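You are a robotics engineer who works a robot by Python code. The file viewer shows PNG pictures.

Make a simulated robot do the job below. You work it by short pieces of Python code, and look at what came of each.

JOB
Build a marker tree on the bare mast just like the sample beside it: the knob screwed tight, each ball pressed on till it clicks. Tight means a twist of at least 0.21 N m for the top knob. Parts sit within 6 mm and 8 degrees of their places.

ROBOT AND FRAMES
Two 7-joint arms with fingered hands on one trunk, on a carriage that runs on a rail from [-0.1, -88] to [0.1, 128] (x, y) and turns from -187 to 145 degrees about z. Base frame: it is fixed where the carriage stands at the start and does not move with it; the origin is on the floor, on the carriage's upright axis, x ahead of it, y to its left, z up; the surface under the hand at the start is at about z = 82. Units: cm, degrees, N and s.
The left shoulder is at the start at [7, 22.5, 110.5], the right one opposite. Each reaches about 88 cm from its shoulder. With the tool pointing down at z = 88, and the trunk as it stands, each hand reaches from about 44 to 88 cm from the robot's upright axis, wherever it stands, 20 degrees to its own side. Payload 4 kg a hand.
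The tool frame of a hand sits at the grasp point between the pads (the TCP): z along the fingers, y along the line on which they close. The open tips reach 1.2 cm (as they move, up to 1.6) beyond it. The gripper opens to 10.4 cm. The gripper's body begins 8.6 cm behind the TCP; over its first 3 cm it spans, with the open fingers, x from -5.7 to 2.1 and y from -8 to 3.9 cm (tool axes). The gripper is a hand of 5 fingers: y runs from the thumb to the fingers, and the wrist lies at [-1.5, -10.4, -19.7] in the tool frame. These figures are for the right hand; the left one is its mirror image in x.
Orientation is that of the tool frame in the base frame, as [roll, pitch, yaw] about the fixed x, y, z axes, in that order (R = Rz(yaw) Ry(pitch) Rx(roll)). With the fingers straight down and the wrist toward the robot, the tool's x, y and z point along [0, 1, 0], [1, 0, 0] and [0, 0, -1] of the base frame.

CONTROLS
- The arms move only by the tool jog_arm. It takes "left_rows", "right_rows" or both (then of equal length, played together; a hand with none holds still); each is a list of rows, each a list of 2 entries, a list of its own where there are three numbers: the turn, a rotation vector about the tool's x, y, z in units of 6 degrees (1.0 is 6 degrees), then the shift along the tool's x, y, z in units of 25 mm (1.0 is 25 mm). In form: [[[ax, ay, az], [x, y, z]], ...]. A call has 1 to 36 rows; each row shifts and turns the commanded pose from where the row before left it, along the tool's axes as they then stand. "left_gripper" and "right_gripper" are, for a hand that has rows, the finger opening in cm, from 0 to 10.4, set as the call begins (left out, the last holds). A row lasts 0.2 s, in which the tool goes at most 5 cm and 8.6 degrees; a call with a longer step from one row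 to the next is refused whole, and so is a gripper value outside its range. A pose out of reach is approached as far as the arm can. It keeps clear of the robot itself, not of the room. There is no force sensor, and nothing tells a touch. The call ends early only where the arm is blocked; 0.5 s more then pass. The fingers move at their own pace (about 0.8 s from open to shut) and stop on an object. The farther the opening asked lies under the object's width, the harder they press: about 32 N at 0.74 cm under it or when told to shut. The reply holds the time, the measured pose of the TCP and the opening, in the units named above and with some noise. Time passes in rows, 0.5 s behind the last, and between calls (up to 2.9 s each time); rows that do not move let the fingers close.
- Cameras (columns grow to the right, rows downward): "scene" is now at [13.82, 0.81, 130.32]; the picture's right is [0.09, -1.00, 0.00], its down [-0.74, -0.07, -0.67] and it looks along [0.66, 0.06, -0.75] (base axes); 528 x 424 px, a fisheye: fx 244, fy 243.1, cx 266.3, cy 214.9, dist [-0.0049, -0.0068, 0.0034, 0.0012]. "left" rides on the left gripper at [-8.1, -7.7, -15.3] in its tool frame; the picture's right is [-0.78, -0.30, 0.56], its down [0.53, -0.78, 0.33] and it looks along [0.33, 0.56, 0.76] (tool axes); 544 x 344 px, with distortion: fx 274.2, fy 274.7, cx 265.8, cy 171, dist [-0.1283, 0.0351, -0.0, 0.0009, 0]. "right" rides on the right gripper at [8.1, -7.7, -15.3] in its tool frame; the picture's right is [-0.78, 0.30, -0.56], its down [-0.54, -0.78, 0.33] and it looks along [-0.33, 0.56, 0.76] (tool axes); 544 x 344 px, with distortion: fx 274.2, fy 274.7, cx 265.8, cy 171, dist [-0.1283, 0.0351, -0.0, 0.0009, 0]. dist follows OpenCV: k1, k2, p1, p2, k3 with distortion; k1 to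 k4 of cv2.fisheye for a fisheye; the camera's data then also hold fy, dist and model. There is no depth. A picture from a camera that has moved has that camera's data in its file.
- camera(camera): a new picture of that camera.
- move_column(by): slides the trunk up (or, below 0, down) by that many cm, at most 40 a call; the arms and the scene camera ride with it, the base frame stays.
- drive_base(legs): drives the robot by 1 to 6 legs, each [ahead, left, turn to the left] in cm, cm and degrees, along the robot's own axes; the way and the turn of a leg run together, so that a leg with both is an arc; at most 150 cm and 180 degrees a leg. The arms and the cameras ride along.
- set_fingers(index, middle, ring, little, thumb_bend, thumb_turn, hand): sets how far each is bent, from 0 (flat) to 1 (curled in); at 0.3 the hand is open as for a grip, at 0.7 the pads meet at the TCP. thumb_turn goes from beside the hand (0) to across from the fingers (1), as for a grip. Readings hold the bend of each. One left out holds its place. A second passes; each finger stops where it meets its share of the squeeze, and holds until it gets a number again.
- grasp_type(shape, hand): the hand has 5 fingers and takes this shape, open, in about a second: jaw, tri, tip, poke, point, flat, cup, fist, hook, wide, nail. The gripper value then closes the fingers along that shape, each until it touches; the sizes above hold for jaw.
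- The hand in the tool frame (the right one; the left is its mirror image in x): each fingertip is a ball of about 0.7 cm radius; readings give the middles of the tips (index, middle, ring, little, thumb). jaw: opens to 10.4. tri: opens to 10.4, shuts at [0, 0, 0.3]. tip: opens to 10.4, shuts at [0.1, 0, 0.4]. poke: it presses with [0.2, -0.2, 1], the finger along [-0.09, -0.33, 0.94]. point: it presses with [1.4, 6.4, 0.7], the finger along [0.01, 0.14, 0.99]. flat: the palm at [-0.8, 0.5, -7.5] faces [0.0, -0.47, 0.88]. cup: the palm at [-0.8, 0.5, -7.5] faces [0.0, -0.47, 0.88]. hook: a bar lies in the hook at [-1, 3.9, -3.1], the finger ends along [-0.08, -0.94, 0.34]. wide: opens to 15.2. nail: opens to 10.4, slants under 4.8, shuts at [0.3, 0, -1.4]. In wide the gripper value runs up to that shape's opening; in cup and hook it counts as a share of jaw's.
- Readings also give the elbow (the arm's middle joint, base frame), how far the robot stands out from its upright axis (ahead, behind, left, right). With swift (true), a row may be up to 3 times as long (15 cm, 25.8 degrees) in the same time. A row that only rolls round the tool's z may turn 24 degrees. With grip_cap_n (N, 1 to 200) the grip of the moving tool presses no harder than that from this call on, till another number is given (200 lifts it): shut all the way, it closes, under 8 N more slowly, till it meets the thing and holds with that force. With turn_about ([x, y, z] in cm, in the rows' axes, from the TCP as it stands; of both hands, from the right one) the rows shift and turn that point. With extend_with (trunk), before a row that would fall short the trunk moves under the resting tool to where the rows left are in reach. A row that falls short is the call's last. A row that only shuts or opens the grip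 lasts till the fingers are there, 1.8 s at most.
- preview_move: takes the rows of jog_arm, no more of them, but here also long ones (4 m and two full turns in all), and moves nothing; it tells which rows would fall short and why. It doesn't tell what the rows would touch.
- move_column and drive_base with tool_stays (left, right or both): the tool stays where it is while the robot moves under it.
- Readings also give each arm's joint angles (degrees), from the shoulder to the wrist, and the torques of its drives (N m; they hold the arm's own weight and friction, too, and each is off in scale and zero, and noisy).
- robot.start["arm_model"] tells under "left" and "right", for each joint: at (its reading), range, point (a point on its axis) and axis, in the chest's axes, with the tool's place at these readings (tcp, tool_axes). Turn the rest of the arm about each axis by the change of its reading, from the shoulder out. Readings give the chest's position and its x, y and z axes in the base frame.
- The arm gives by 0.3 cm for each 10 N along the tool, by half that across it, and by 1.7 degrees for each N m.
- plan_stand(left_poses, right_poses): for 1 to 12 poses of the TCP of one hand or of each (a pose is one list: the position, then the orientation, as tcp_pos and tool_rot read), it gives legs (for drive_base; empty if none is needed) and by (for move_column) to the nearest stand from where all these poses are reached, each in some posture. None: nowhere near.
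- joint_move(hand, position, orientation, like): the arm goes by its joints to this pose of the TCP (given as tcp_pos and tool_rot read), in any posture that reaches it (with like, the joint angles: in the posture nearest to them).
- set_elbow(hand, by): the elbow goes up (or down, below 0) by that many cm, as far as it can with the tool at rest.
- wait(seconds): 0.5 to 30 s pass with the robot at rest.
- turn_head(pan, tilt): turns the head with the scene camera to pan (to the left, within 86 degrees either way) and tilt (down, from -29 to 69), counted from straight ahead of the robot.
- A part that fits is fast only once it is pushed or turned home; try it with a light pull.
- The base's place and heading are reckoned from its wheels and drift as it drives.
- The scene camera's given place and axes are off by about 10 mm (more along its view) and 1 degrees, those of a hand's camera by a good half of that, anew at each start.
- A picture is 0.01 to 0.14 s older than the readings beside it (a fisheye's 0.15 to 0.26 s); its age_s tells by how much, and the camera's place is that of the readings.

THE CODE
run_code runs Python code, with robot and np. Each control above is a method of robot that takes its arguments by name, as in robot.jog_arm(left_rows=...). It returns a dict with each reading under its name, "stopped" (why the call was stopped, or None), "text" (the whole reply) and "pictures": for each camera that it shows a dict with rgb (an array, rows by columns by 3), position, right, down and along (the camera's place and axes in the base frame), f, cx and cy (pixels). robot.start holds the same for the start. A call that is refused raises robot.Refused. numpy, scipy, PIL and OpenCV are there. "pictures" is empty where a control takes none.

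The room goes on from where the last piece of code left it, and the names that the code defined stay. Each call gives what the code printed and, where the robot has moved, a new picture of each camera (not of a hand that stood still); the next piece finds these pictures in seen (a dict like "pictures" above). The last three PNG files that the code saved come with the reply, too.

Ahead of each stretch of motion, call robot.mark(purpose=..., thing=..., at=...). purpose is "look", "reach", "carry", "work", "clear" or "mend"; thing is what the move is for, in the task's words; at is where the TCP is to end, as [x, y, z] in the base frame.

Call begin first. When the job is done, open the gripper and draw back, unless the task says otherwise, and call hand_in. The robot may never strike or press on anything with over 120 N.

Request:
begin()

```text
The code runs in /workdir/runs/start0.
t: 0.0
left_tcp_pos: [58.72, 21.39, 108.1]
left_tool_rot: [180.0, 0.0, 89.9]
left_opening: 10.37
left_shape: jaw
left_bend: [0.3, 0.3, 0.3, 0.3, 0.3, 0.97]
left_fingertips: [[-0.64, 5.72, 0.28], [1.16, 5.89, 0.42], [2.73, 5.93, 0.03], [4.38, 5.65, -1.93], [-0.01, -5.84, 0.25]]
left_joint angles: [79.3, 38.6, -42.8, 101.8, 56.3, -107.2, 42.6]
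left_joint torques: [10.69, 1.5, 7.33, 0.54, -0.64, 0.82, 0.06]
left_elbow: [34.12, 42.44, 106.76]
right_tcp_pos: [56.37, -26.92, 115.23]
right_tool_rot: [180.0, 0.1, 90.0]
right_opening: 10.38
right_shape: jaw
right_bend: [0.3, 0.3, 0.3, 0.3, 0.3, 0.97]
right_fingertips: [[0.53, 5.83, 0.36], [-1.09, 5.99, 0.33], [-2.82, 5.89, -0.04], [-4.34, 5.66, -1.9], [0.0, -5.91, 0.15]]
right_joint angles: [96.0, 49.1, -53.4, 98.0, -108.4, 104.1, -139.8]
right_joint torques: [16.47, -0.81, 5.47, -0.06, -0.46, -0.47, -0.24]
right_elbow: [30.12, -47.24, 113.95]
trunk travel left (down, up): [-60.0, 34.0]
robot x, y, heading: [-0.14, 0.03, 0.2]
stands out: [66.3, 22.8, 150.0, 110.0]
chest position: [-0.13, -0.09, 110.5]
chest axes: [[1.0, 0.0, 0.0], [0.0, 1.0, 0.0], [0.0, 0.0, 1.0]]
head pan, tilt: [5.3, 48.3]
at 0 s; pictures: scene, right, left
```

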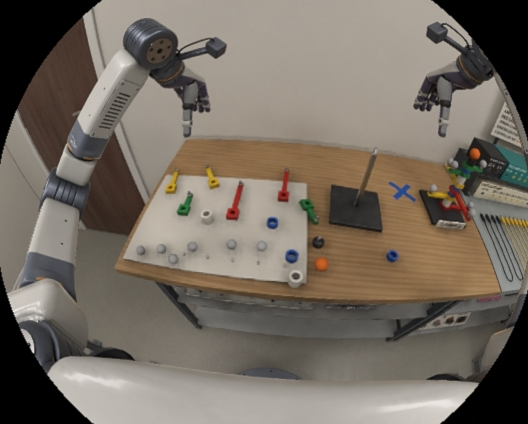

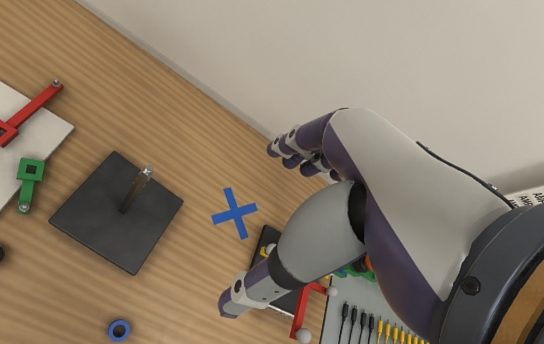

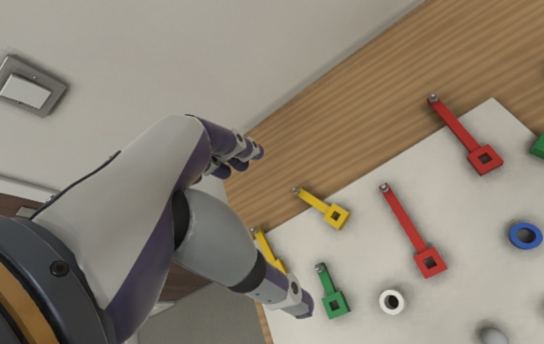

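```python
import numpy as np, cv2
from PIL import Image
S=robot.start
print(S.keys())
for k,p in S['pictures'].items():
    print(k,{a:(b if a!='rgb' else b.shape) for a,b in p.items()})
print(S['arm_model'])
def save(img,name,box=None,s=3):
    if box is not None:
        x0,y0,x1,y1=box; img=img[y0:y1,x0:x1]
    im=cv2.resize(img,None,fx=s,fy=s,interpolation=cv2.INTER_CUBIC)
    Image.fromarray(im).save(name)
sc=S['pictures']['scene']['rgb']
save(sc,'a.png',(110,130,350,310),5)
save(sc,'b.png',(310,120,528,300),6)
save(S['pictures']['right']['rgb'],'c.png',None,2.5)
```

```text
dict_keys(['stopped', 'text', 't', 'left_tcp_pos', 'left_tool_rot', 'left_opening', 'left_shape', 'left_bend', 'left_fingertips', 'left_joint angles', 'left_joint torques', 'left_elbow', 'right_tcp_pos', 'right_tool_rot', 'right_opening', 'right_shape', 'right_bend', 'right_fingertips', 'right_joint angles', 'right_joint torques', 'right_elbow', 'trunk travel left (down, up)', 'robot x, y, heading', 'stands out', 'chest position', 'chest axes', 'head pan, tilt', 'pictures', 'arm_model'])
scene {'position': array([ 13.82,   0.81, 130.32]), 'right': array([ 0.0915, -0.9958,  0.    ]), 'down': array([-0.7435, -0.0683, -0.6653]), 'along': array([ 0.6625,  0.0609, -0.7466]), 'f': 244.0, 'cx': 266.3, 'cy': 214.9, 'fy': 243.1, 'dist': array([-0.0049, -0.0068,  0.0034,  0.0012]), 'model': 'fisheye', 'age_s': 0.225, 'rgb': (424, 528, 3)}
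right {'position': array([ 48.61, -18.99, 130.46]), 'right': array([ 0.2971, -0.776 ,  0.5564]), 'down': array([-0.7769, -0.5352, -0.3316]), 'along': array([ 0.5551, -0.3337, -0.7619]), 'f': 274.2, 'cx': 265.8, 'cy': 171.0, 'fy': 274.7, 'dist': array([-0.1283,  0.0351, -0.    ,  0.0009,  0.    ]), 'model': 'radial', 'age_s': 0.041, 'rgb': (344, 544, 3)}
left {'position': array([ 51.28,  13.24, 123.5 ]), 'right': array([-0.2964, -0.7758, -0.5571]), 'down': array([-0.7775,  0.5348, -0.331 ]), 'along': array([ 0.5547,  0.335 , -0.7617]), 'f': 274.2, 'cx': 265.8, 'cy': 171.0, 'fy': 274.7, 'dist': array([-0.1283,  0.0351, -0.    ,  0.0009,  0.    ]), 'model': 'radial', 'age_s': 0.055, 'rgb': (344, 544, 3)}
{'left': {'at': [79.32, 38.57, -42.77, 101.75, 56.34, -107.17, 42.58], 'range': [[-66.0, 170.0], [-23.0, 147.0], [-147.0, 147.0], [2.0, 144.0], [-164.0, 164.0], [-115.0, 115.0], [-172.0, 172.0]], 'point': [[7.0, 15.5, 0.0], [7.0, 22.5, 0.0], [14.83, 28.86, -1.48], [34.22, 42.64, -3.64], [39.89, 37.02, 3.09], [48.24, 22.94, 17.43], [51.55, 22.95, 13.03]], 'axis': [[0.0, -1.0, 0.0], [0.1853, 0.0, 0.9827], [-0.7683, -0.6235, 0.1449], [0.3239, -0.574, -0.7521], [-0.384, 0.6468, -0.659], [-0.5401, -0.7362, -0.4078], [-0.6021, -0.0006, 0.7984]], 'slides': [False, False, False, False, False, False, False], 'tcp': [58.69, 21.46, -2.3], 'tool_axes': [[-0.0002, 1.0, 0.0006], [1.0, 0.0002, 0.0004], [0.0004, 0.0006, -1.0]]}, 'right': {'at': [96.0, 49.1, -53.37, 98.03, -108.38, 104.12, -139.82], 'range': [[-66.0, 170.0], [-23.0, 147.0], [-147.0, 147.0], [2.0, 144.0], [-164.0, 164.0], [-115.0, 115.0], [-172.0, 172.0]], 'point': [[7.0, -15.5, 0.0], [7.0, -22.5, 0.0], [13.64, -30.21, 0.7], [30.22, -47.15, 3.64], [36.21, -42.09, 10.52], [45.89, -28.47, 24.46], [49.2, -28.47, 20.07]], 'axis':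 [[0.0, -1.0, 0.0], [0.1046, 0.0, -0.9945], [0.6511, -0.7559, 0.0685], [-0.5324, -0.3906, 0.751], [0.4446, 0.6259, 0.6407], [-0.5156, 0.7638, -0.3883], [0.6019, 0.0003, -0.7986]], 'slides': [False, False, False, False, False, False, False], 'tcp': [56.33, -26.97, 4.74], 'tool_axes': [[-0.0005, 1.0, 0.0], [1.0, 0.0005, 0.0001], [0.0001, 0.0, -1.0]]}}
at 0 s; pictures: a.png, b.png, c.png
```

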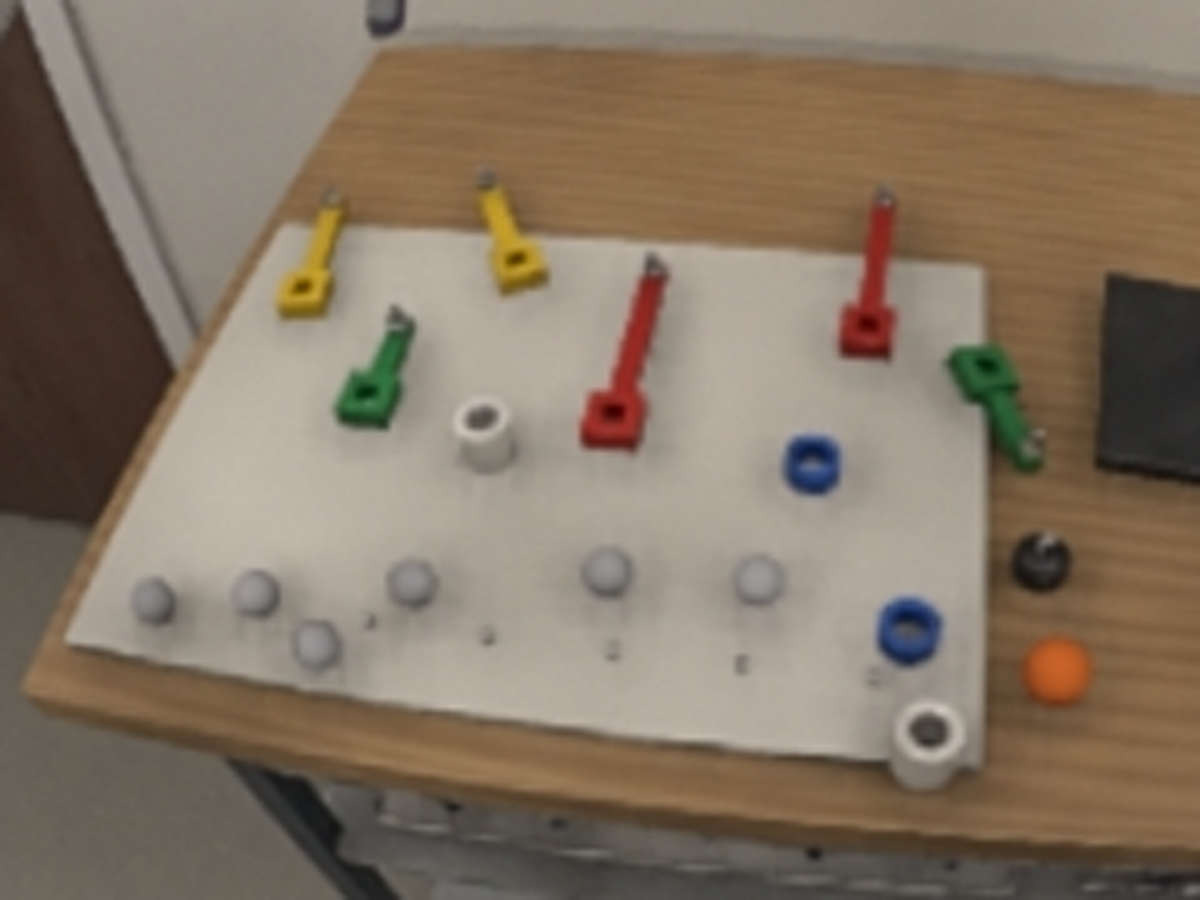

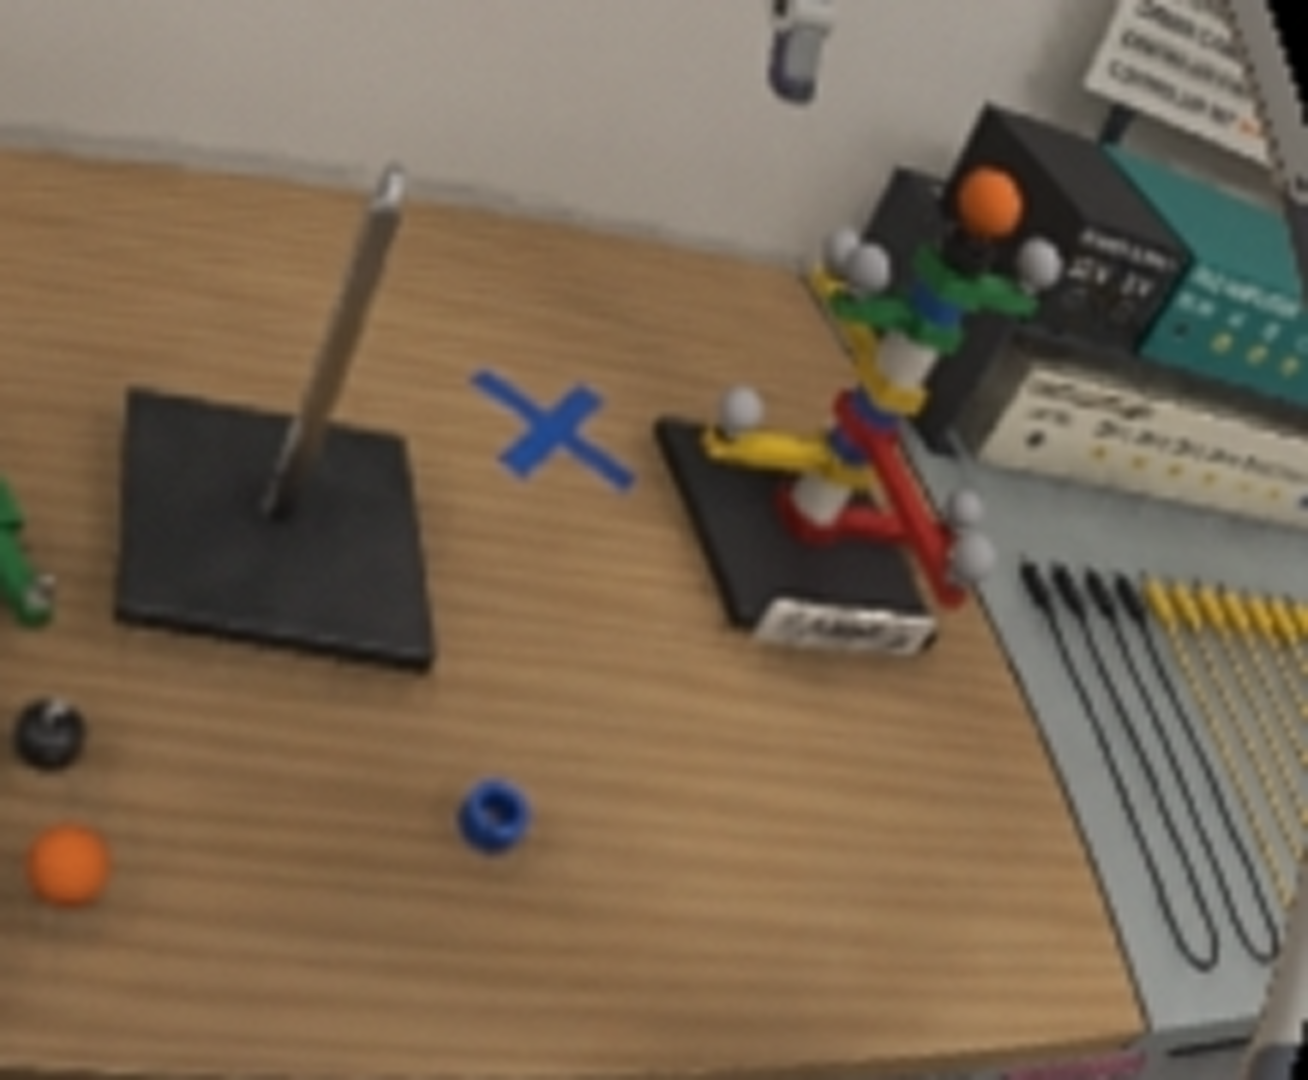

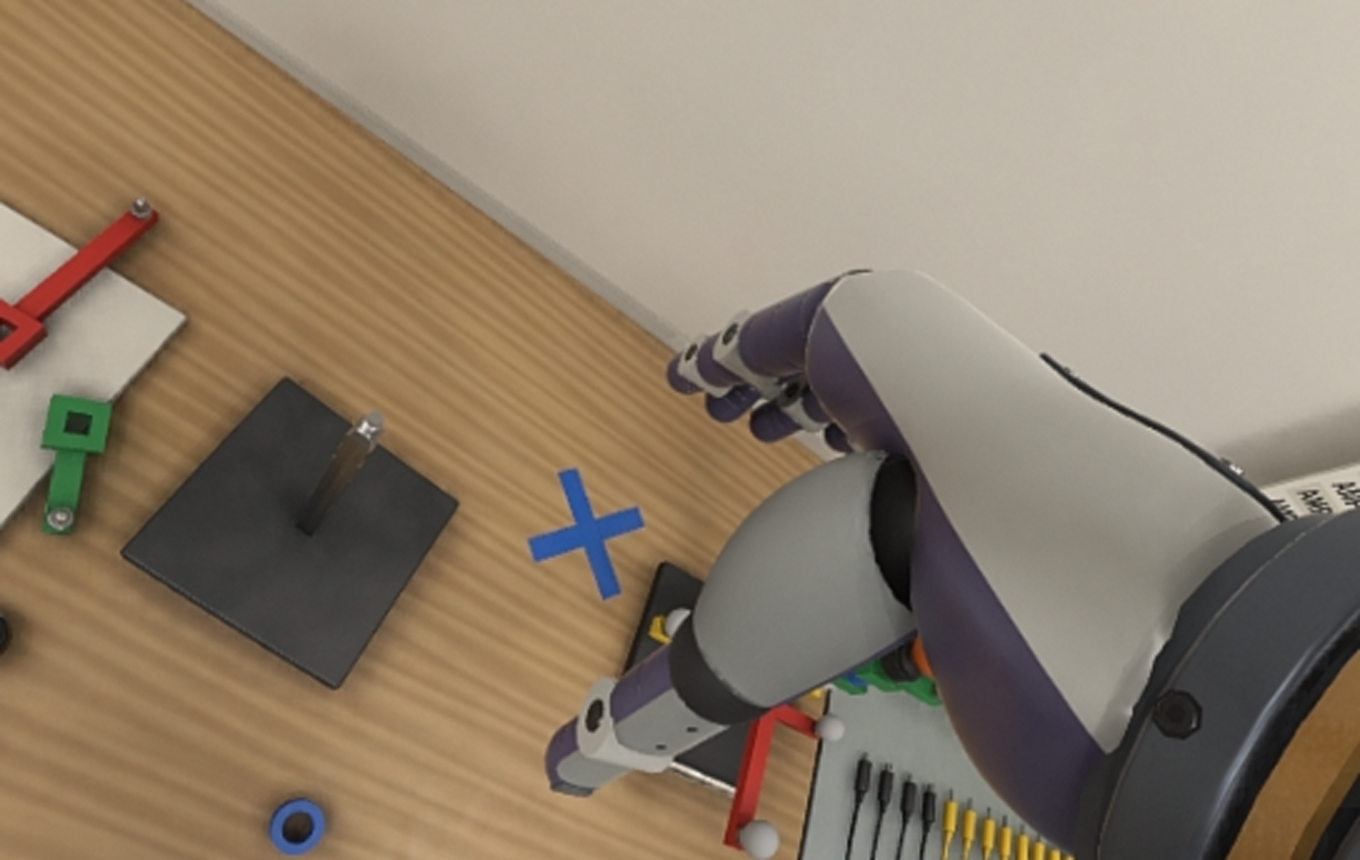

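```python
from scipy.spatial.transform import Rotation as Rot
import pickle, os
def ray(p,u,v):
    K=np.array([[p['f'],0,p['cx']],[0,p['fy'],p['cy']],[0,0,1.]])
    pt=np.array([[[u,v]]],float)
    if p['model']=='fisheye':
        x=(u-p['cx'])/p['f']; y=(v-p['cy'])/p['fy']; td=np.hypot(x,y); th=td; k=p['dist']
        for _ in range(20):
            th=td/(1+k[0]*th**2+k[1]*th**4+k[2]*th**6+k[3]*th**8)
        s=np.sin(th)/max(td,1e-9); d=np.array([x*s,y*s,np.cos(th)])
    else:
        n=cv2.undistortPointsIter(pt,K,np.array(p['dist'],float),None,None,(3,100,1e-9))[0,0]
        d=np.array([n[0],n[1],1.])
    d=d[0]*np.array(p['right'])+d[1]*np.array(p['down'])+d[2]*np.array(p['along'])
    return np.array(p['position'],float),d/np.linalg.norm(d)
def proj(p,X):
    X=np.atleast_2d(np.array(X,float))-p['position']
    c=np.stack([X@p['right'],X@p['down'],X@p['along']],1); k=p['dist']
    if p['model']=='fisheye':
        r=np.hypot(c[:,0],c[:,1]); th=np.arctan2(r,c[:,2])
        td=th*(1+k[0]*th**2+k[1]*th**4+k[2]*th**6+k[3]*th**8)
        x=c[:,0]/r*td; y=c[:,1]/r*td
    else:
        x0=c[:,0]/c[:,2]; y0=c[:,1]/c[:,2]; r2=x0**2+y0**2
        g=1+k[0]*r2+k[1]*r2**2+k[4]*r2**3
        x=x0*g+2*k[2]*x0*y0+k[3]*(r2+2*x0**2); y=y0*g+k[2]*(r2+2*y0**2)+2*k[3]*x0*y0
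    return np.stack([p['f']*x+p['cx'],p['fy']*y+p['cy']],1)
def onz(p,u,v,z):
    o,d=ray(p,u,v); return o+d*(z-o[2])/d[2]
def tri(obs):
    A=np.zeros((3,3)); b=np.zeros(3); R=[]
    for p,u,v in obs:
        o,d=ray(p,u,v); M=np.eye(3)-np.outer(d,d); A+=M; b+=M@o; R.append((o,M))
    X=np.linalg.solve(A,b)
    return X,[round(float(np.linalg.norm(M@(X-o))),2) for o,M in R]
np.set_printoptions(precision=2,suppress=True,linewidth=160)
P0=S['pictures']
def A(x,y): return (110+(x+.5)/5-.5,130+(y+.5)/5-.5)
def B(x,y): return (310+(x+.5)/6-.5,120+(y+.5)/6-.5)
def C(x,y): return ((x+.5)/2.5-.5,(y+.5)/2.5-.5)
for n,a,b in [('X',B(552,430),C(588,533)),('masttop',B(393,172),C(372,424)),('mastfoot',B(277,510),C(307,527)),('blue',B(495,808),C(297,826)),('c1',B(130,390),C(287,378)),('c2',B(404,438),C(457,503)),('c3',B(431,660),C(335,686)),('c4',B(118,610),C(122,551)),('matc',A(983,266),C(186,320)),('gh',A(985,365),C(78,423))]:
    print(n,*tri([(P0['scene'],*a),(P0['right'],*b)]))
for n,a,b in [('redhub',A(868,323),(485,158)),('red2hub',A(613,410),(430,262)),('yhub',A(517,258),(336,216)),('ghub',A(366,392),(334,305)),('blue',A(812,458),(526,234)),('matc',A(983,266),(493,97))]:
    print(n,*tri([(P0['scene'],*a),(P0['left'],*b)]))
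save(P0['left']['rgb'],'c.png',None,2.5)
```

```text
X [ 70.   -37.19  83.26] [0.61, 0.61]
masttop [ 59.91 -19.02 103.57] [0.36, 0.36]
mastfoot [ 59.65 -18.9   85.53] [0.28, 0.28]
blue [ 44.79 -26.88  84.21] [0.13, 0.13]
c1 [ 67.29 -12.75  85.44] [0.35, 0.35]
c2 [ 65.97 -26.62  85.14] [0.53, 0.53]
c3 [ 52.31 -25.21  84.45] [0.32, 0.32]
c4 [ 53.64 -11.12  84.86] [0.25, 0.25]
matc [67.15 -5.59 85.35] [0.16, 0.16]
gh [58.25 -5.35 86.23] [0.18, 0.18]
redhub [62.35  1.12 84.27] [0.54, 0.54]
red2hub [54.36 13.73 84.84] [0.49, 0.49]
yhub [65.25 21.55 85.39] [0.54, 0.54]
ghub [54.38 27.29 85.13] [0.44, 0.44]
blue [52.63  3.34 84.14] [0.4, 0.4]
matc [69.54 -5.61 82.78] [0.54, 0.54]
at 0 s; pictures: c.png
```

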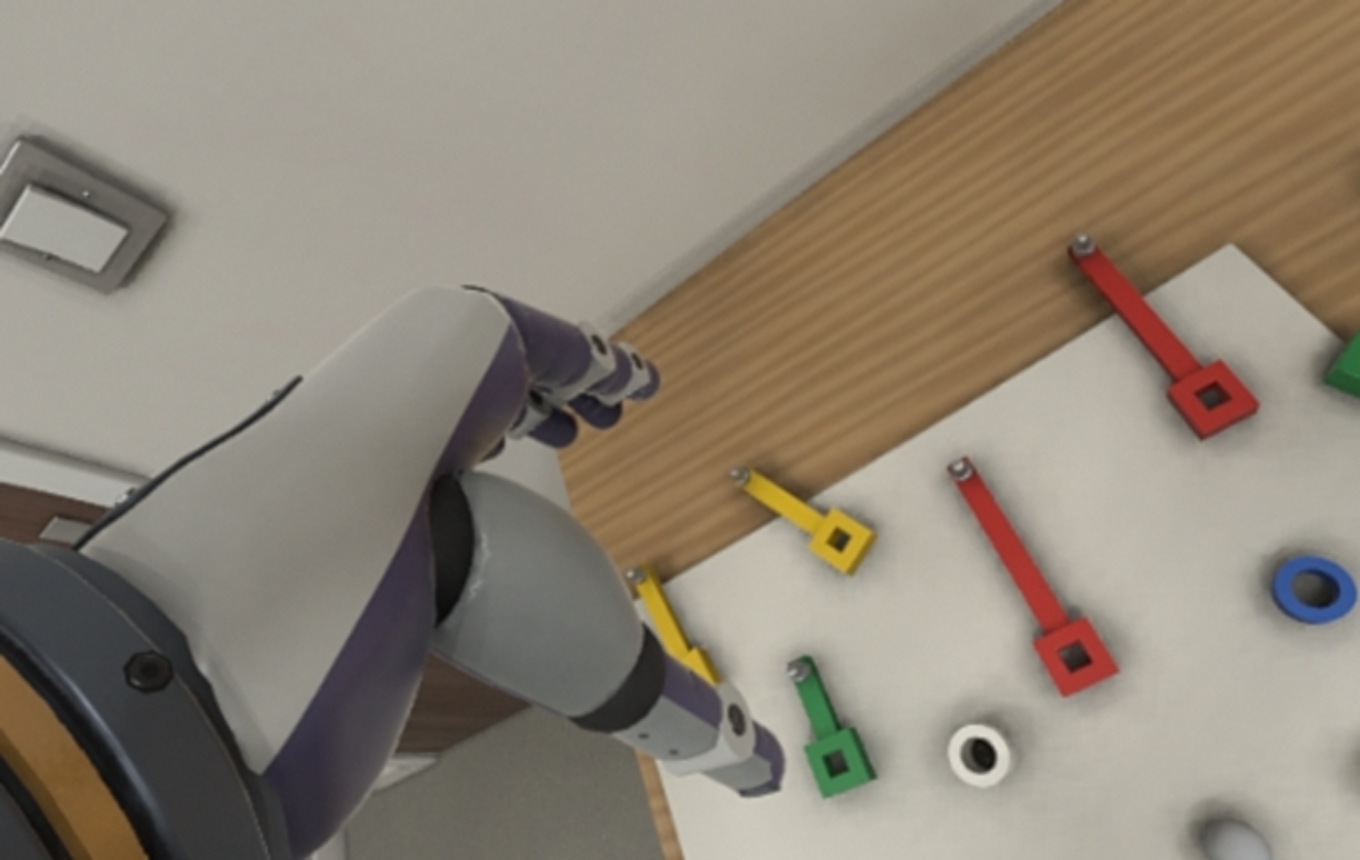

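```python
from scipy.optimize import least_squares
AM=S['arm_model']
def rv2m(v):
    return cv2.Rodrigues(np.asarray(v,float))[0]
def fk(h,q,full=False):
    m=AM[h]; R=np.eye(3); t=np.zeros(3); pts=[]; axs=[]
    for i in range(7):
        a=np.array(m['axis'][i]); a=a/np.linalg.norm(a); p=np.array(m['point'][i])
        pts.append(R@p+t); axs.append(R@a)
        Ri=rv2m(a*np.radians(q[i]-m['at'][i])); ti=p-Ri@p
        t=R@ti+t; R=R@Ri
    pos=R@np.array(m['tcp'])+t; Rt=R@np.array(m['tool_axes']).T
    return (pos,Rt,np.array(pts),np.array(axs)) if full else (pos,Rt)
def ik(h,pos,R,chest,q0,margin=4,it=60):
    rg=np.array(AM[h]['range']); lo=rg[:,0]+margin; hi=rg[:,1]-margin; mid=rg.mean(1); half=(rg[:,1]-rg[:,0])/2
    q=np.clip(np.array(q0,float),lo,hi); tgt=np.array(pos)-chest
    for k in range(it):
        p,Rt,pts,axs=fk(h,q,True)
        e=np.r_[tgt-p,20*cv2.Rodrigues(R@Rt.T)[0].ravel()]
        J=np.vstack([np.cross(axs,p-pts).T,20*axs.T])
        if np.linalg.norm(e)<0.02 and k>8: break
        u=(q-mid)/half; W=np.diag(1/(1+20*u**8))
        Ji=W@J.T@np.linalg.inv(J@W@J.T+0.5*np.eye(6))
        dq=np.degrees(Ji@e)+((np.eye(7)-Ji@J)@(-12*u**5) if k<it-15 else 0)
        dq*=min(1,20/np.abs(dq).max())
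        q=np.clip(q+dq,lo,hi)
    p,Rt=fk(h,q); e=np.r_[tgt-p,20*cv2.Rodrigues(R@Rt.T)[0].ravel()]
    return q,np.linalg.norm(e)
R0=np.array([[0,1,0],[1,0,0],[0,0,-1.]]).T
def Rz(a): return rv2m([0,0,np.radians(a)])
def ori(h,psi,tilt=0,pitch=0):
    # psi: heading of tool y; tilt: lean towards the little finger about the closing line
    s=1 if h=='right' else -1
    return Rz(psi)@R0@rv2m([0,np.radians(s*tilt),0])@rv2m([np.radians(pitch),0,0])
print('up in tool',ori('right',0,30).T@[0,0,1],ori('left',0,30).T@[0,0,1])
def span(h,pos,tilt,chest):
    out=[]
    q00,e=ik(h,pos,ori(h,0,tilt),chest,AM[h]['at'],it=120)
    if e>0.3: return None
    for sg in(-1,1):
        q=q00; last=0
        for psi in range(10,270,10):
            q,e=ik(h,pos,ori(h,sg*psi,tilt),chest,q)
            if e>0.3: break
            last=sg*psi
        out.append(last)
    return out
for dz in (0,15,30):
    chest=np.array([0,0,110.5+dz])
    for h in('right','left'):
        for tilt in (0,28):
            print(dz,h,tilt,[span(h,p,tilt,chest) for p in ([60,-19,103],[60,-19,85],[62,1,83],[55,14,83],[64,36,83],[42,20,83])])
```

```text
up in tool [ 0.5   0.   -0.87] [-0.5   0.   -0.87]
0 right 0 [[-120, 30], [-260, 30], [-90, 50], [-40, 60], None, [-10, 80]]
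0 right 28 [[-140, 30], [-160, 20], [-110, 30], [-70, 50], None, [-40, 60]]
0 left 0 [[-100, 10], [-100, 10], [-140, 100], [-210, 120], [-110, 140], None]
0 left 28 [[-60, 50], [-60, 50], [-80, 80], [-140, 70], [-50, 160], [-260, 0]]
15 right 0 [[-260, 30], [-160, 40], [-70, 50], [-30, 60], None, [-10, 80]]
15 right 28 [[-160, 20], [-20, 10], [-100, 20], [-60, 40], None, [-40, 0]]
15 left 0 [[-100, 10], [-80, 0], [-110, 80], [-200, 90], [-80, 120], [-240, 90]]
15 left 28 [[-70, 50], [-50, 40], [-60, 100], [-100, 120], [-30, 150], [-260, 120]]
30 right 0 [[-260, 40], [-100, 50], [-30, 40], [0, 50], None, None]
30 right 28 [[-160, 10], [-10, 40], [0, 30], None, None, None]
30 left 0 [[-90, 0], None, [-70, 40], [-120, 110], [-40, 80], [-220, 160]]
30 left 28 [[-50, 50], [-10, 10], [-30, 70], [-60, 120], [0, 110], [-260, 140]]
at 0 s; pictures: none, as the robot has not moved
```

```python
import time
rng=np.random.default_rng(0)
def rotv(a,th):
    # batch rotation matrices, a (N,3) or (3,), th (N,)
    a=np.broadcast_to(a,(len(th),3)); return Rot.from_rotvec(a*th[:,None]).as_matrix()
def fkb(h,Q):
    m=AM[h]; N=len(Q); R=np.tile(np.eye(3),(N,1,1)); t=np.zeros((N,3)); pts=[]; axs=[]
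    for i in range(7):
        a=np.array(m['axis'][i]); a=a/np.linalg.norm(a); p=np.array(m['point'][i])
        pts.append(R@p+t); axs.append(R@a)
        Ri=rotv(a,np.radians(Q[:,i]-m['at'][i])); ti=p-Ri@p
        t=np.einsum('nij,nj->ni',R,ti)+t; R=R@Ri
    return R@np.array(m['tcp'])+t, R@np.array(m['tool_axes']).T, np.stack(pts,1), np.stack(axs,1)
def ikb(h,Tp,TR,Q,margin=4,it=50):
    rg=np.array(AM[h]['range']); lo=rg[:,0]+margin; hi=rg[:,1]-margin; mid=rg.mean(1); half=(rg[:,1]-rg[:,0])/2
    Q=np.clip(Q,lo,hi)
    for k in range(it):
        p,Rt,pts,axs=fkb(h,Q)
        e=np.concatenate([Tp-p,20*Rot.from_matrix(TR@Rt.transpose(0,2,1)).as_rotvec()],1)
        J=np.concatenate([np.cross(axs,p[:,None]-pts),20*axs],2).transpose(0,2,1)
        u=(Q-mid)/half; W=1/(1+60*u**12)
        JW=J*W[:,None,:]
        dq=np.degrees(np.einsum('nji,nj->ni',JW,np.linalg.solve(JW@J.transpose(0,2,1)+0.5*np.eye(6),e[...,None])[...,0]))
        dq*=np.minimum(1,25/np.maximum(1e-9,np.abs(dq).max(1)))[:,None]
        Q=np.clip(Q+dq,lo,hi)
    return Q,np.linalg.norm(e,axis=1)
PS=np.arange(-180,180,15)
def feas(h,pos,tilt,chest,n=16):
    rg=np.array(AM[h]['range'])
    TR=np.repeat(np.array([ori(h,p,tilt) for p in PS]),n,0)
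    Q=rng.uniform(rg[:,0],rg[:,1],(len(TR),7)); Q[:,:4]=np.array(AM[h]['at'])[:4]+rng.normal(0,25,(len(TR),4))
    Q,e=ikb(h,np.array(pos)-chest,TR,Q)
    return ''.join('#' if x else '.' for x in (e.reshape(-1,n)<0.2).any(1))
t0=time.time()
print(' '*22+'-180  -90   0     90')
for dz in (-10,0,10):
    chest=np.array([0,0,110.5+dz])
    for h in('right','left'):
        for tilt in (28,):
            print('%3d %5s %2d'%(dz,h,tilt),[feas(h,p,tilt,chest) for p in ([60,-19,103],[60,-19,85],[62,1,83],[55,14,83],[64,36,83],[42,20,83])])
print(time.time()-t0)
for h in AM:
    P=np.array(AM[h]['point']); print(np.linalg.norm(P[3]-P[1]),np.linalg.norm(P[5]-P[3]))
```

```text
-180  -90   0     90
-10 right 28 ['....##############......', '..#################.....', '.....#############......', '.......############.....', '........................', '.........############...']
-10  left 28 ['........########........', '........########........', '.......##############...', '....####################', '.........###############', '############......######']
  0 right 28 ['...################.....', '.##################.....', '.....#############......', '.......############.....', '........................', '.........############...']
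  0  left 28 ['........########........', '........########........', '.......##############...', '########################', '.........###############', '#############....#######']
 10 right 28 ['..#################.....', '.#################......', '.....############.......', '........##########......', '........................', '.........###########....']
 10  left 28 ['........########........', '........########........', '........############....', '#...####################', '..........#############.', '########################']
18.97266936302185
34.0558012679191 32.07172118861101
34.05936728713556 32.06187299581857
at 0 s; pictures: none, as the robot has not moved
```

```python
def shot(cam,n=4):
    ps=[robot.camera(camera=cam) for _ in range(n)]
    pp=[r['pictures'][cam] for r in ps]
    p=dict(pp[-1]); p['rgb']=np.mean([q['rgb'] for q in pp],0).round().astype(np.uint8)
    for k in('position','right','down','along'): p[k]=np.mean([q[k] for q in pp],0)
    p['cam']=cam; p['raw']=ps
    return p
sc0=shot('scene',8); r0=shot('right',6); l0=shot('left',6)
print(sc0['raw'][0]['text'])
print([q['pictures']['right']['position'] for q in r0['raw']],[q['pictures']['right']['along'].round(4).tolist() for q in r0['raw']])
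def sharp(img,a=1.0,s=1.0):
    f=img.astype(np.float32); return np.clip(f+a*(f-cv2.GaussianBlur(f,(0,0),s)),0,255).astype(np.uint8)
save(sharp(sc0['rgb']),'a.png',(410,140,500,240),11)
save(sharp(sc0['rgb']),'b.png',(120,225,340,295),6)
```

```text
taken
[array([ 48.61, -18.99, 130.46]), array([ 48.61, -18.99, 130.46]), array([ 48.61, -18.99, 130.46]), array([ 48.61, -18.99, 130.46]), array([ 48.61, -18.99, 130.46]), array([ 48.61, -18.99, 130.46])] [[0.5551, -0.3337, -0.7619], [0.5551, -0.3337, -0.7619], [0.5551, -0.3337, -0.7619], [0.5551, -0.3337, -0.7619], [0.5551, -0.3337, -0.7619], [0.5551, -0.3337, -0.7619]]
at 0 s; pictures: a.png, b.png
```

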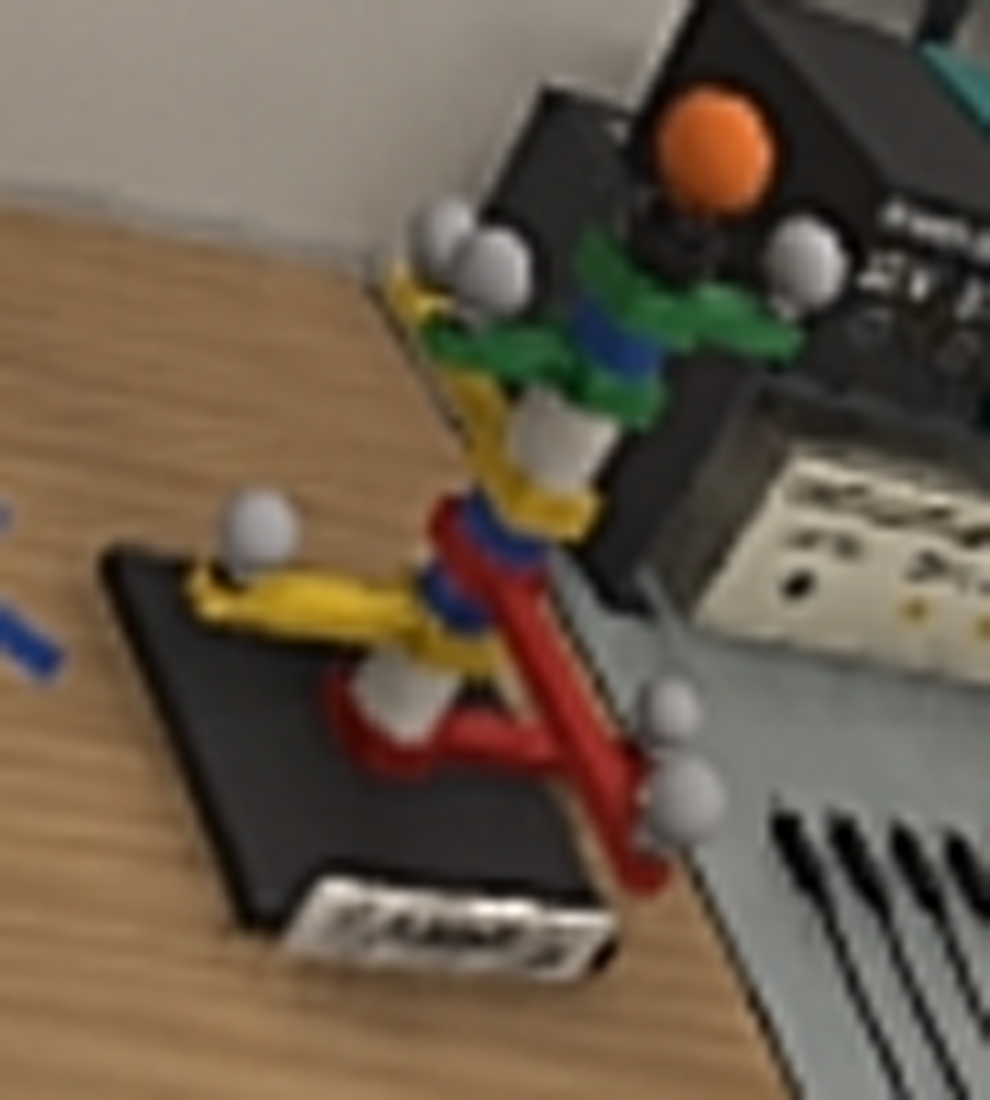

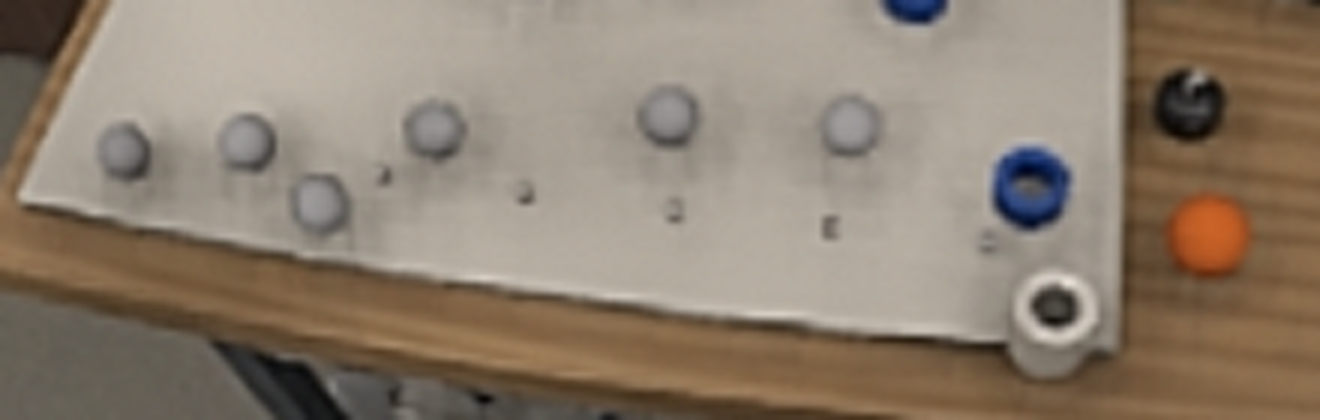

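```python
def eul(r): return Rot.from_euler('xyz',r,degrees=True).as_matrix()
def toeul(R): return Rot.from_matrix(R).as_euler('xyz',degrees=True)
def rvec(R): return Rot.from_matrix(R).as_rotvec()
CAM={'right':dict(t=np.array([8.1,-7.7,-15.3])),'left':dict(t=np.array([-8.1,-7.7,-15.3]))}
def camR(p): return np.array([p['right'],p['down'],p['along']]).T
def orth(M):
    U,_,V=np.linalg.svd(M); return U@V
CAM['right']['R']=orth(R0.T@camR(P0['right'])); CAM['left']['R']=orth(R0.T@camR(P0['left']))
print(CAM)
def vcam(h,pos,R):
    p={k:P0[h][k] for k in('f','fy','cx','cy','dist','model')}
    Rc=R@CAM[h]['R']; p.update(position=pos+R@CAM[h]['t'],right=Rc[:,0],down=Rc[:,1],along=Rc[:,2]); return p
CMD={h:(np.array(S[h+'_tcp_pos']),eul(S[h+'_tool_rot'])) for h in('left','right')}
LAST=S; LOG=[]
def path(start,wps,step=3.5,rstep=7.0,n=None,blend=0.0):
    # piecewise path through waypoints, resampled with eased speed
    P=[start[0]]+[np.array(w[0],float) for w in wps]; Rs=[start[1]]+[w[1] for w in wps]
    dense=[(P[0],Rs[0])]; s=[0]
    for i in range(len(wps)):
        v=rvec(Rs[i].T@Rs[i+1]); st=wps[i][2] if len(wps[i])>2 else step
        L=max(np.linalg.norm(P[i+1]-P[i])/st,np.degrees(np.linalg.norm(v))/rstep,1e-3)
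        m=max(2,int(L*20)); s0=s[-1]
        for k in range(1,m+1):
            a=k/m; dense.append((P[i]+(P[i+1]-P[i])*a,Rs[i]@rv2m(v*a))); s.append(s0+L*a)
    s=np.array(s); N=max(n or 0,int(np.ceil(s[-1]+0.9)))
    w=np.ones(N)
    if N>=3: w[0]=w[-1]=0.55
    ss=np.cumsum(w)/w.sum()*s[-1]; DP=np.array([d[0] for d in dense])
    out=[]
    for j,x in enumerate(ss):
        i=min(max(np.searchsorted(s,x),1),len(s)-1); a=(x-s[i-1])/(s[i]-s[i-1])
        R=dense[i-1][1]@rv2m(a*rvec(dense[i-1][1].T@dense[i][1])); p=DP[i-1]+(DP[i]-DP[i-1])*a
        out.append([p,R])
    if blend>0 and N>3:
        pp=[P[0]]+[o[0] for o in out]
        for j in range(N-1): out[j][0]=(1-blend)*pp[j+1]+blend/2*(pp[j]+pp[j+2])
    out[-1]=[P[-1],Rs[-1]]
    return out
def torows(start,poses):
    rows=[]; p,R=start
    for p2,R2 in poses:
        rows.append([(np.degrees(rvec(R.T@R2))/6).tolist(),(R.T@(p2-p)/2.5).tolist()]); p,R=p2,R2
    return rows
def meas(h,r=None):
    r=r or LAST; return np.array(r[h+'_tcp_pos']),eul(r[h+'_tool_rot'])
def report(r,hs):
    for h in hs:
        p,R=meas(h,r)
        print(h,'t',r['t'],'tcp',p,'err',p-CMD[h][0],'rot err',np.degrees(rvec(R@CMD[h][1].T)),'open',r[h+'_opening'],'q',r[h+'_joint angles'])
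    if r['stopped']: print('STOPPED',r['stopped'],r['text'][:600])
def go(left=None,right=None,lg=None,rg=None,step=3.5,rstep=7.0,preview=False,blend=0.5,hold=0,**kw):
    global LAST
    W={h:w for h,w in(('left',left),('right',right)) if w is not None}
    n=max(len(path(CMD[h],w,step,rstep)) for h,w in W.items())
    PP={h:path(CMD[h],w,step,rstep,n,blend) for h,w in W.items()}
    for h in PP: PP[h]+= [PP[h][-1]]*hold
    args={h+'_rows':torows(CMD[h],PP[h]) for h in W}
    if preview:
        r=robot.preview_move(**args); print(n,'rows:',r['text'][:900]); return r
    if lg is not None: args['left_gripper']=lg
    if rg is not None: args['right_gripper']=rg
    r=robot.jog_arm(**args,**kw); LAST=r; LOG.append(r)
    for h in W: CMD[h]=(PP[h][-1][0].copy(),PP[h][-1][1].copy())
    report(r,W); return r
def Bz(x,y): return (410+(x+.5)/11-.5,140+(y+.5)/11-.5)
print([onz(sc0,*Bz(*c),83.5) for c in[(105,548),(255,915),(615,940)]],onz(sc0,*Bz(390,730),84.5))
samp=np.array([[61,-47,83],[61,-47,108],[51,-47,96],[61,-57,87],[69,-47,100],[61,-39,90],[60,-19,103],[60,-19,84]])
for psi,pitch,cam in[(-70,20,[54,-22,118]),(-80,25,[55,-20,117]),(-90,25,[57,-20,118])]:
    R=ori('right',psi,0,-pitch); pos=np.array(cam)-R@CAM['right']['t']
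    print(psi,pos,R[:,2],proj(vcam('right',pos,R),samp).round().tolist())
    go(right=[(pos,R)],preview=True)
```

```text
{'right': {'t': array([  8.1,  -7.7, -15.3]), 'R': array([[-0.78, -0.54, -0.33],
       [ 0.3 , -0.78,  0.56],
       [-0.56,  0.33,  0.76]])}, 'left': {'t': array([ -8.1,  -7.7, -15.3]), 'R': array([[-0.78,  0.53,  0.33],
       [-0.3 , -0.78,  0.55],
       [ 0.56,  0.33,  0.76]])}}
[array([ 71.55, -45.43,  83.5 ]), array([ 56.78, -44.94,  83.5 ]), array([ 56.88, -59.69,  83.5 ])] [ 63.68 -52.76  84.5 ]
-70 [ 50.65 -36.49 106.26] [ 0.12 -0.32 -0.94] [[144.0, 207.0], [241.0, 77.0], [242.0, 212.0], [194.0, 165.0], [151.0, 81.0], [116.0, 211.0], [-2065.0, 1062.0], [-260.0, 501.0]]
12 rows: every row is in reach
right fingertips at the last pose, as now bent (base frame): [[53.1, -41.5, 107.9], [51.5, -42.2, 107.9], [49.9, -42.7, 108.3], [48.2, -42.4, 110.0], [48.8, -31.4, 104.1]]
-80 [ 49.36 -34.65 106.39] [ 0.07 -0.42 -0.91] [[117.0, 207.0], [209.0, 64.0], [220.0, 197.0], [162.0, 159.0], [114.0, 75.0], [94.0, 213.0], [-2005.0, 1266.0], [-407.0, 665.0]]
13 rows: every row is in reach
right fingertips at the last pose, as now bent (base frame): [[50.8, -39.9, 108.6], [49.2, -40.3, 108.5], [47.5, -40.4, 108.9], [45.8, -39.7, 110.5], [48.4, -29.5, 103.7]]
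-90 [ 48.9  -33.44 107.39] [ 0.   -0.42 -0.91] [[95.0, 204.0], [178.0, 56.0], [200.0, 185.0], [135.0, 149.0], [77.0, 72.0], [76.0, 216.0], [-1265.0, 1262.0], [-347.0, 697.0]]
15 rows: every row is in reach
right fingertips at the last pose, as now bent (base frame): [[49.5, -38.9, 109.6], [47.8, -39.0, 109.5], [46.1, -38.8, 109.9], [44.6, -37.9, 111.5], [48.9, -28.2, 104.7]]
at 0 s; pictures: scene
```

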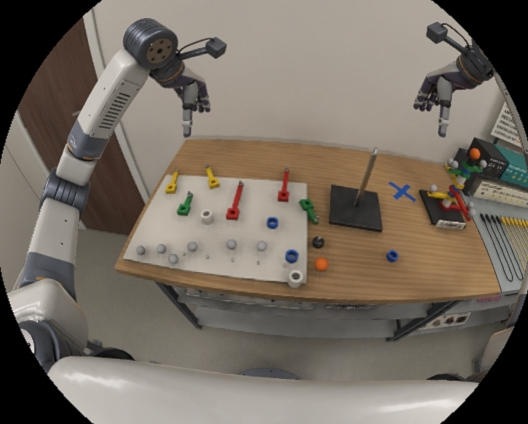

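```python
R=ori('right',-70,0,-20); pos=np.array([55,-26,117])-R@CAM['right']['t']
robot.mark(purpose='look',thing='sample marker tree',at=pos.tolist())
r=robot.grasp_type(shape='tip',hand='right'); print(r['right_fingertips'],r['right_bend'],r['right_opening'])
r=go(right=[(pos,R)])
r1=shot('right',6); sc1=shot('scene',4)
print(r['chest position'],r1['position'],sc1['position'])
save(sharp(r1['rgb'],0.6),'a.png',(40,20,320,300),4)
```

```text
[[-0.03, 5.82, 0.34], [-0.91, -0.36, -4.34], [-2.37, -0.68, -4.98], [-3.71, -0.96, -5.65], [0.0, -5.91, 0.15]] [0.31, 0.9, 0.92, 0.92, 0.3, 0.97] 10.34
right t 3.9 tcp [ 51.77 -40.69 105.33] err [ 0.12 -0.2   0.07] rot err [ 0.06  0.13 -0.  ] open 10.41 q [125.8, 56.7, -116.1, 114.7, -121.8, 115.0, -67.6]
[0.15, -0.03, 110.34] [ 55.05 -26.23 117.09] [ 13.81   0.8  130.23]
at 4 s; pictures: scene, right, a.png
```

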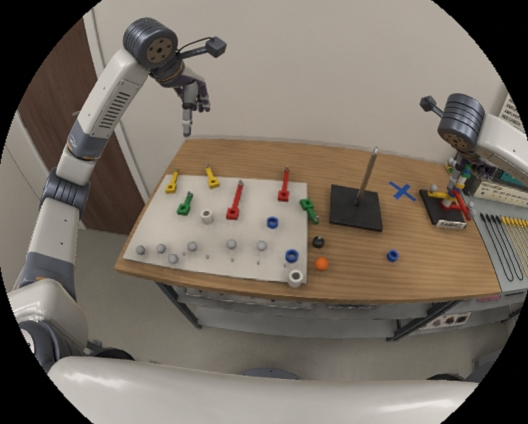

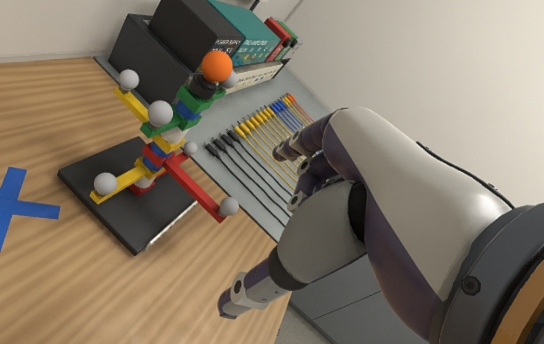

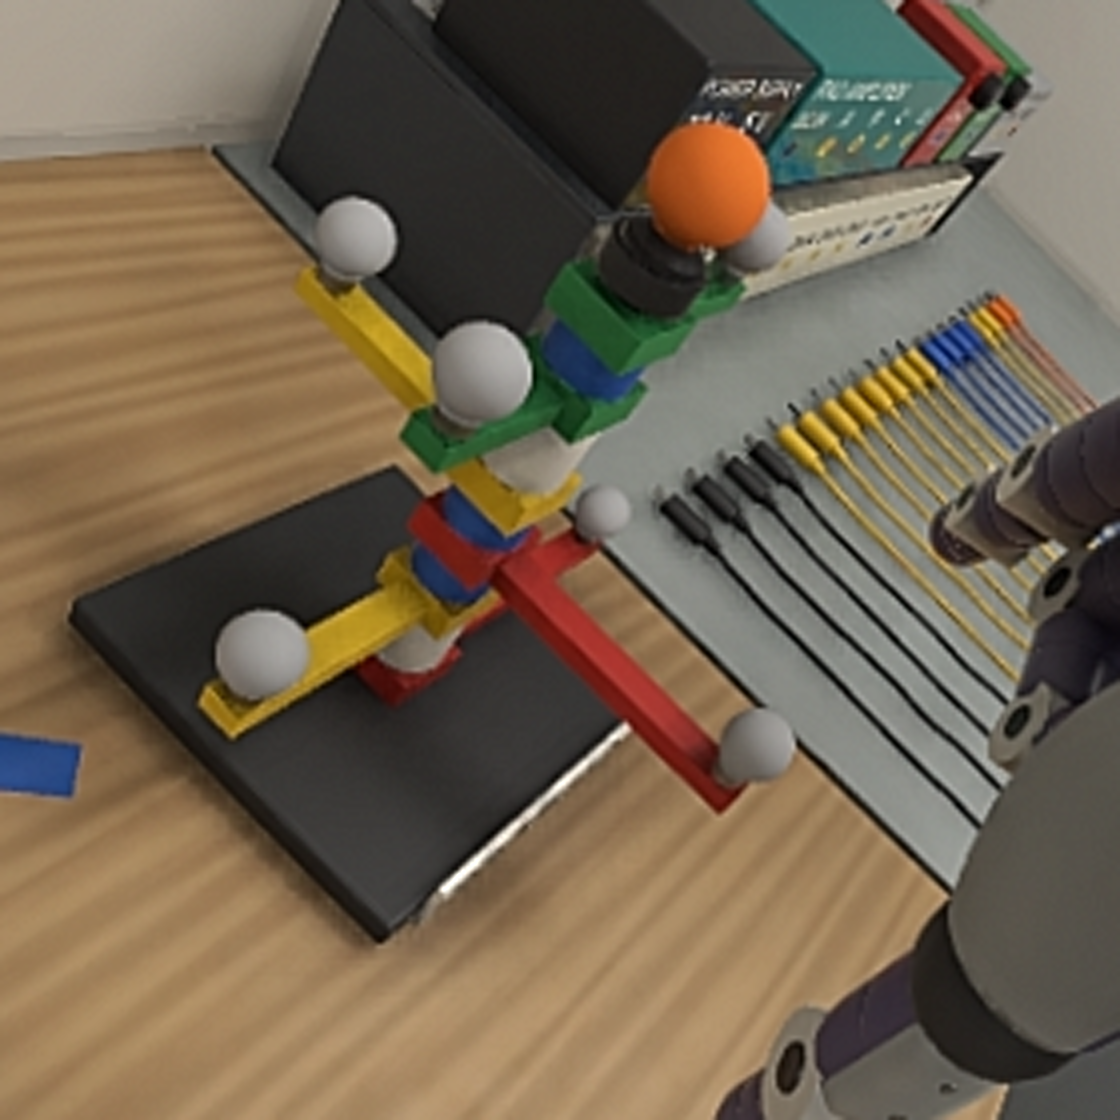

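```python
def Z(x0,y0,s): return lambda x,y:(x0+(x+.5)/s-.5,y0+(y+.5)/s-.5)
D=Z(40,20,4)
def corr(p,c):
    # c: 3 shifts (cm), 3 turns (deg) in the camera's own axes
    Rc=orth(camR(p)); q={k:p[k] for k in('f','fy','cx','cy','dist','model','rgb','cam') if k in p}
    R2=Rc@rv2m(np.radians(c[3:6])); q.update(position=p['position']+Rc@c[:3],right=R2[:,0],down=R2[:,1],along=R2[:,2]); return q
V={'sc0':sc0,'r0':r0,'l0':l0,'r1':r1}
OBS={
'X':[('sc0',B(552,430)),('r0',C(588,533)),('r1',(8,208))],
'masttop':[('sc0',B(393,172)),('r0',C(372,424))],
'blue':[('sc0',B(495,808)),('r0',C(297,826))],
'c1':[('sc0',B(130,390)),('r0',C(287,378))],'c2':[('sc0',B(404,438)),('r0',C(457,503))],
'c3':[('sc0',B(431,658)),('r0',C(335,684))],'c4':[('sc0',B(118,608)),('r0',C(124,551))],
'matc':[('sc0',A(983,266)),('r0',C(186,320)),('l0',C(1232,243))],
'gh':[('sc0',A(985,365)),('r0',C(78,423))],
'gs':[('sc0',A(1035,441)),('r0',C(60,518))],
'rs':[('sc0',A(884,194)),('r0',C(141,206)),('l0',C(1083,243))],
'rh':[('sc0',A(868,323)),('l0',C(1213,396))],'r2h':[('sc0',A(613,410)),('l0',C(1075,656))],
'r2s':[('sc0',A(654,261)),('l0',C(960,468))],
'yh':[('sc0',A(517,258)),('l0',C(840,540))],'ys':[('sc0',A(486,177)),('l0',C(738,475))],'y2s':[('sc0',A(332,195)),('l0',C(634,576))],
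'g1h':[('sc0',A(366,392)),('l0',C(836,763))],'g1s':[('sc0',A(397,315)),('l0',C(797,671))],
'b1':[('sc0',A(812,458)),('l0',C(1314,589))],'w1':[('sc0',A(482,418)),('l0',C(979,756))],
'so':[('sc0',Bz(716,151)),('r1',D(709,186))],'s6':[('sc0',Bz(806,263)),('r1',D(755,236))],'s5':[('sc0',Bz(492,270)),('r1',D(481,371))],
's4':[('sc0',Bz(447,238)),('r1',D(356,238))],'s2':[('sc0',Bz(260,530)),('r1',D(262,654))],
's1':[('sc0',Bz(670,710)),('r1',D(603,513)),('r0',C(830,728))],'s3':[('sc0',Bz(685,798)),('r1',D(757,744)),('r0',C(759,839))],
'sc':[('sc0',Bz(108,550)),('r1',D(75,603)),('r0',C(664,563))]}
names=list(OBS); X0=np.array([tri([(V[v],*uv) for v,uv in OBS[n]])[0] for n in names])
def res(x):
    cs={'scene':x[:6],'right':x[6:12],'left':x[12:18]}; X=x[18:].reshape(-1,3); VV={k:corr(p,cs[p['cam']]) for k,p in V.items()}
    o=[x[:3]/0.8,x[3:6]/0.7,x[6:9]/.4,x[9:12]/.4,x[12:15]/.4,x[15:18]/.4]
    for n,P in zip(names,X):
        for v,uv in OBS[n]: o.append((proj(VV[v],P)[0]-uv)/0.4)
    z=dict(zip(names,X[:,2]))
    for grp in(['X','matc'],['c1','c2','c3','c4','sc'],['gh','rh','r2h','yh','g1h'],['gs','rs','r2s','ys','y2s','g1s'],['blue','b1']):
        zz=np.array([z[g] for g in grp]); o.append((zz-zz.mean())/0.1)
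    o.append([(z['X']-82)/0.6])
    return np.concatenate(o)
sol=least_squares(res,np.r_[np.zeros(18),X0.ravel()],loss='soft_l1')
print(sol.cost,sol.x[:18].reshape(3,6))
PT=dict(zip(names,sol.x[18:].reshape(-1,3)))
for n in names: print(n,PT[n])
CAL={'scene':sol.x[:6].copy(),'right':sol.x[6:12].copy(),'left':sol.x[12:18].copy()}
```

```text
22.225881284050832 [[-0.13  0.32 -0.98 -0.65 -0.45 -0.91]
 [ 0.24  0.25 -0.06 -0.37  0.88  0.5 ]
 [ 0.2   0.04 -0.13 -0.34  0.18 -0.03]]
X [ 70.55 -38.41  82.11]
masttop [ 60.65 -19.44 102.56]
blue [ 44.77 -27.6   83.21]
c1 [ 68.86 -13.09  82.91]
c2 [ 67.24 -27.6   82.95]
c3 [ 52.75 -25.91  82.95]
c4 [ 54.3  -11.44  82.89]
matc [69.12 -5.42 82.14]
gh [59.28 -5.27 83.69]
gs [54.19 -7.89 83.91]
rs [73.37  0.96 84.02]
rh [61.89  1.31 83.66]
r2h [53.9  14.06 83.66]
r2s [65.4  14.03 83.98]
yh [65.34 22.31 83.66]
ys [72.77 26.56 83.96]
y2s [70.3  36.76 83.97]
g1h [53.94 28.09 83.61]
g1s [59.44 28.02 83.99]
b1 [52.05  3.46 83.29]
w1 [51.49 20.41 84.97]
so [ 64.43 -52.83 105.64]
s6 [ 64.23 -58.17 103.24]
s5 [ 64.56 -47.42 100.23]
s4 [ 72.97 -52.94  95.98]
s2 [ 64.44 -44.21  90.39]
s1 [ 64.1  -64.09  86.39]
s3 [ 52.81 -52.57  93.42]
sc [ 71.78 -45.45  82.92]
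at 4 s; pictures: none, as the robot has not moved
```

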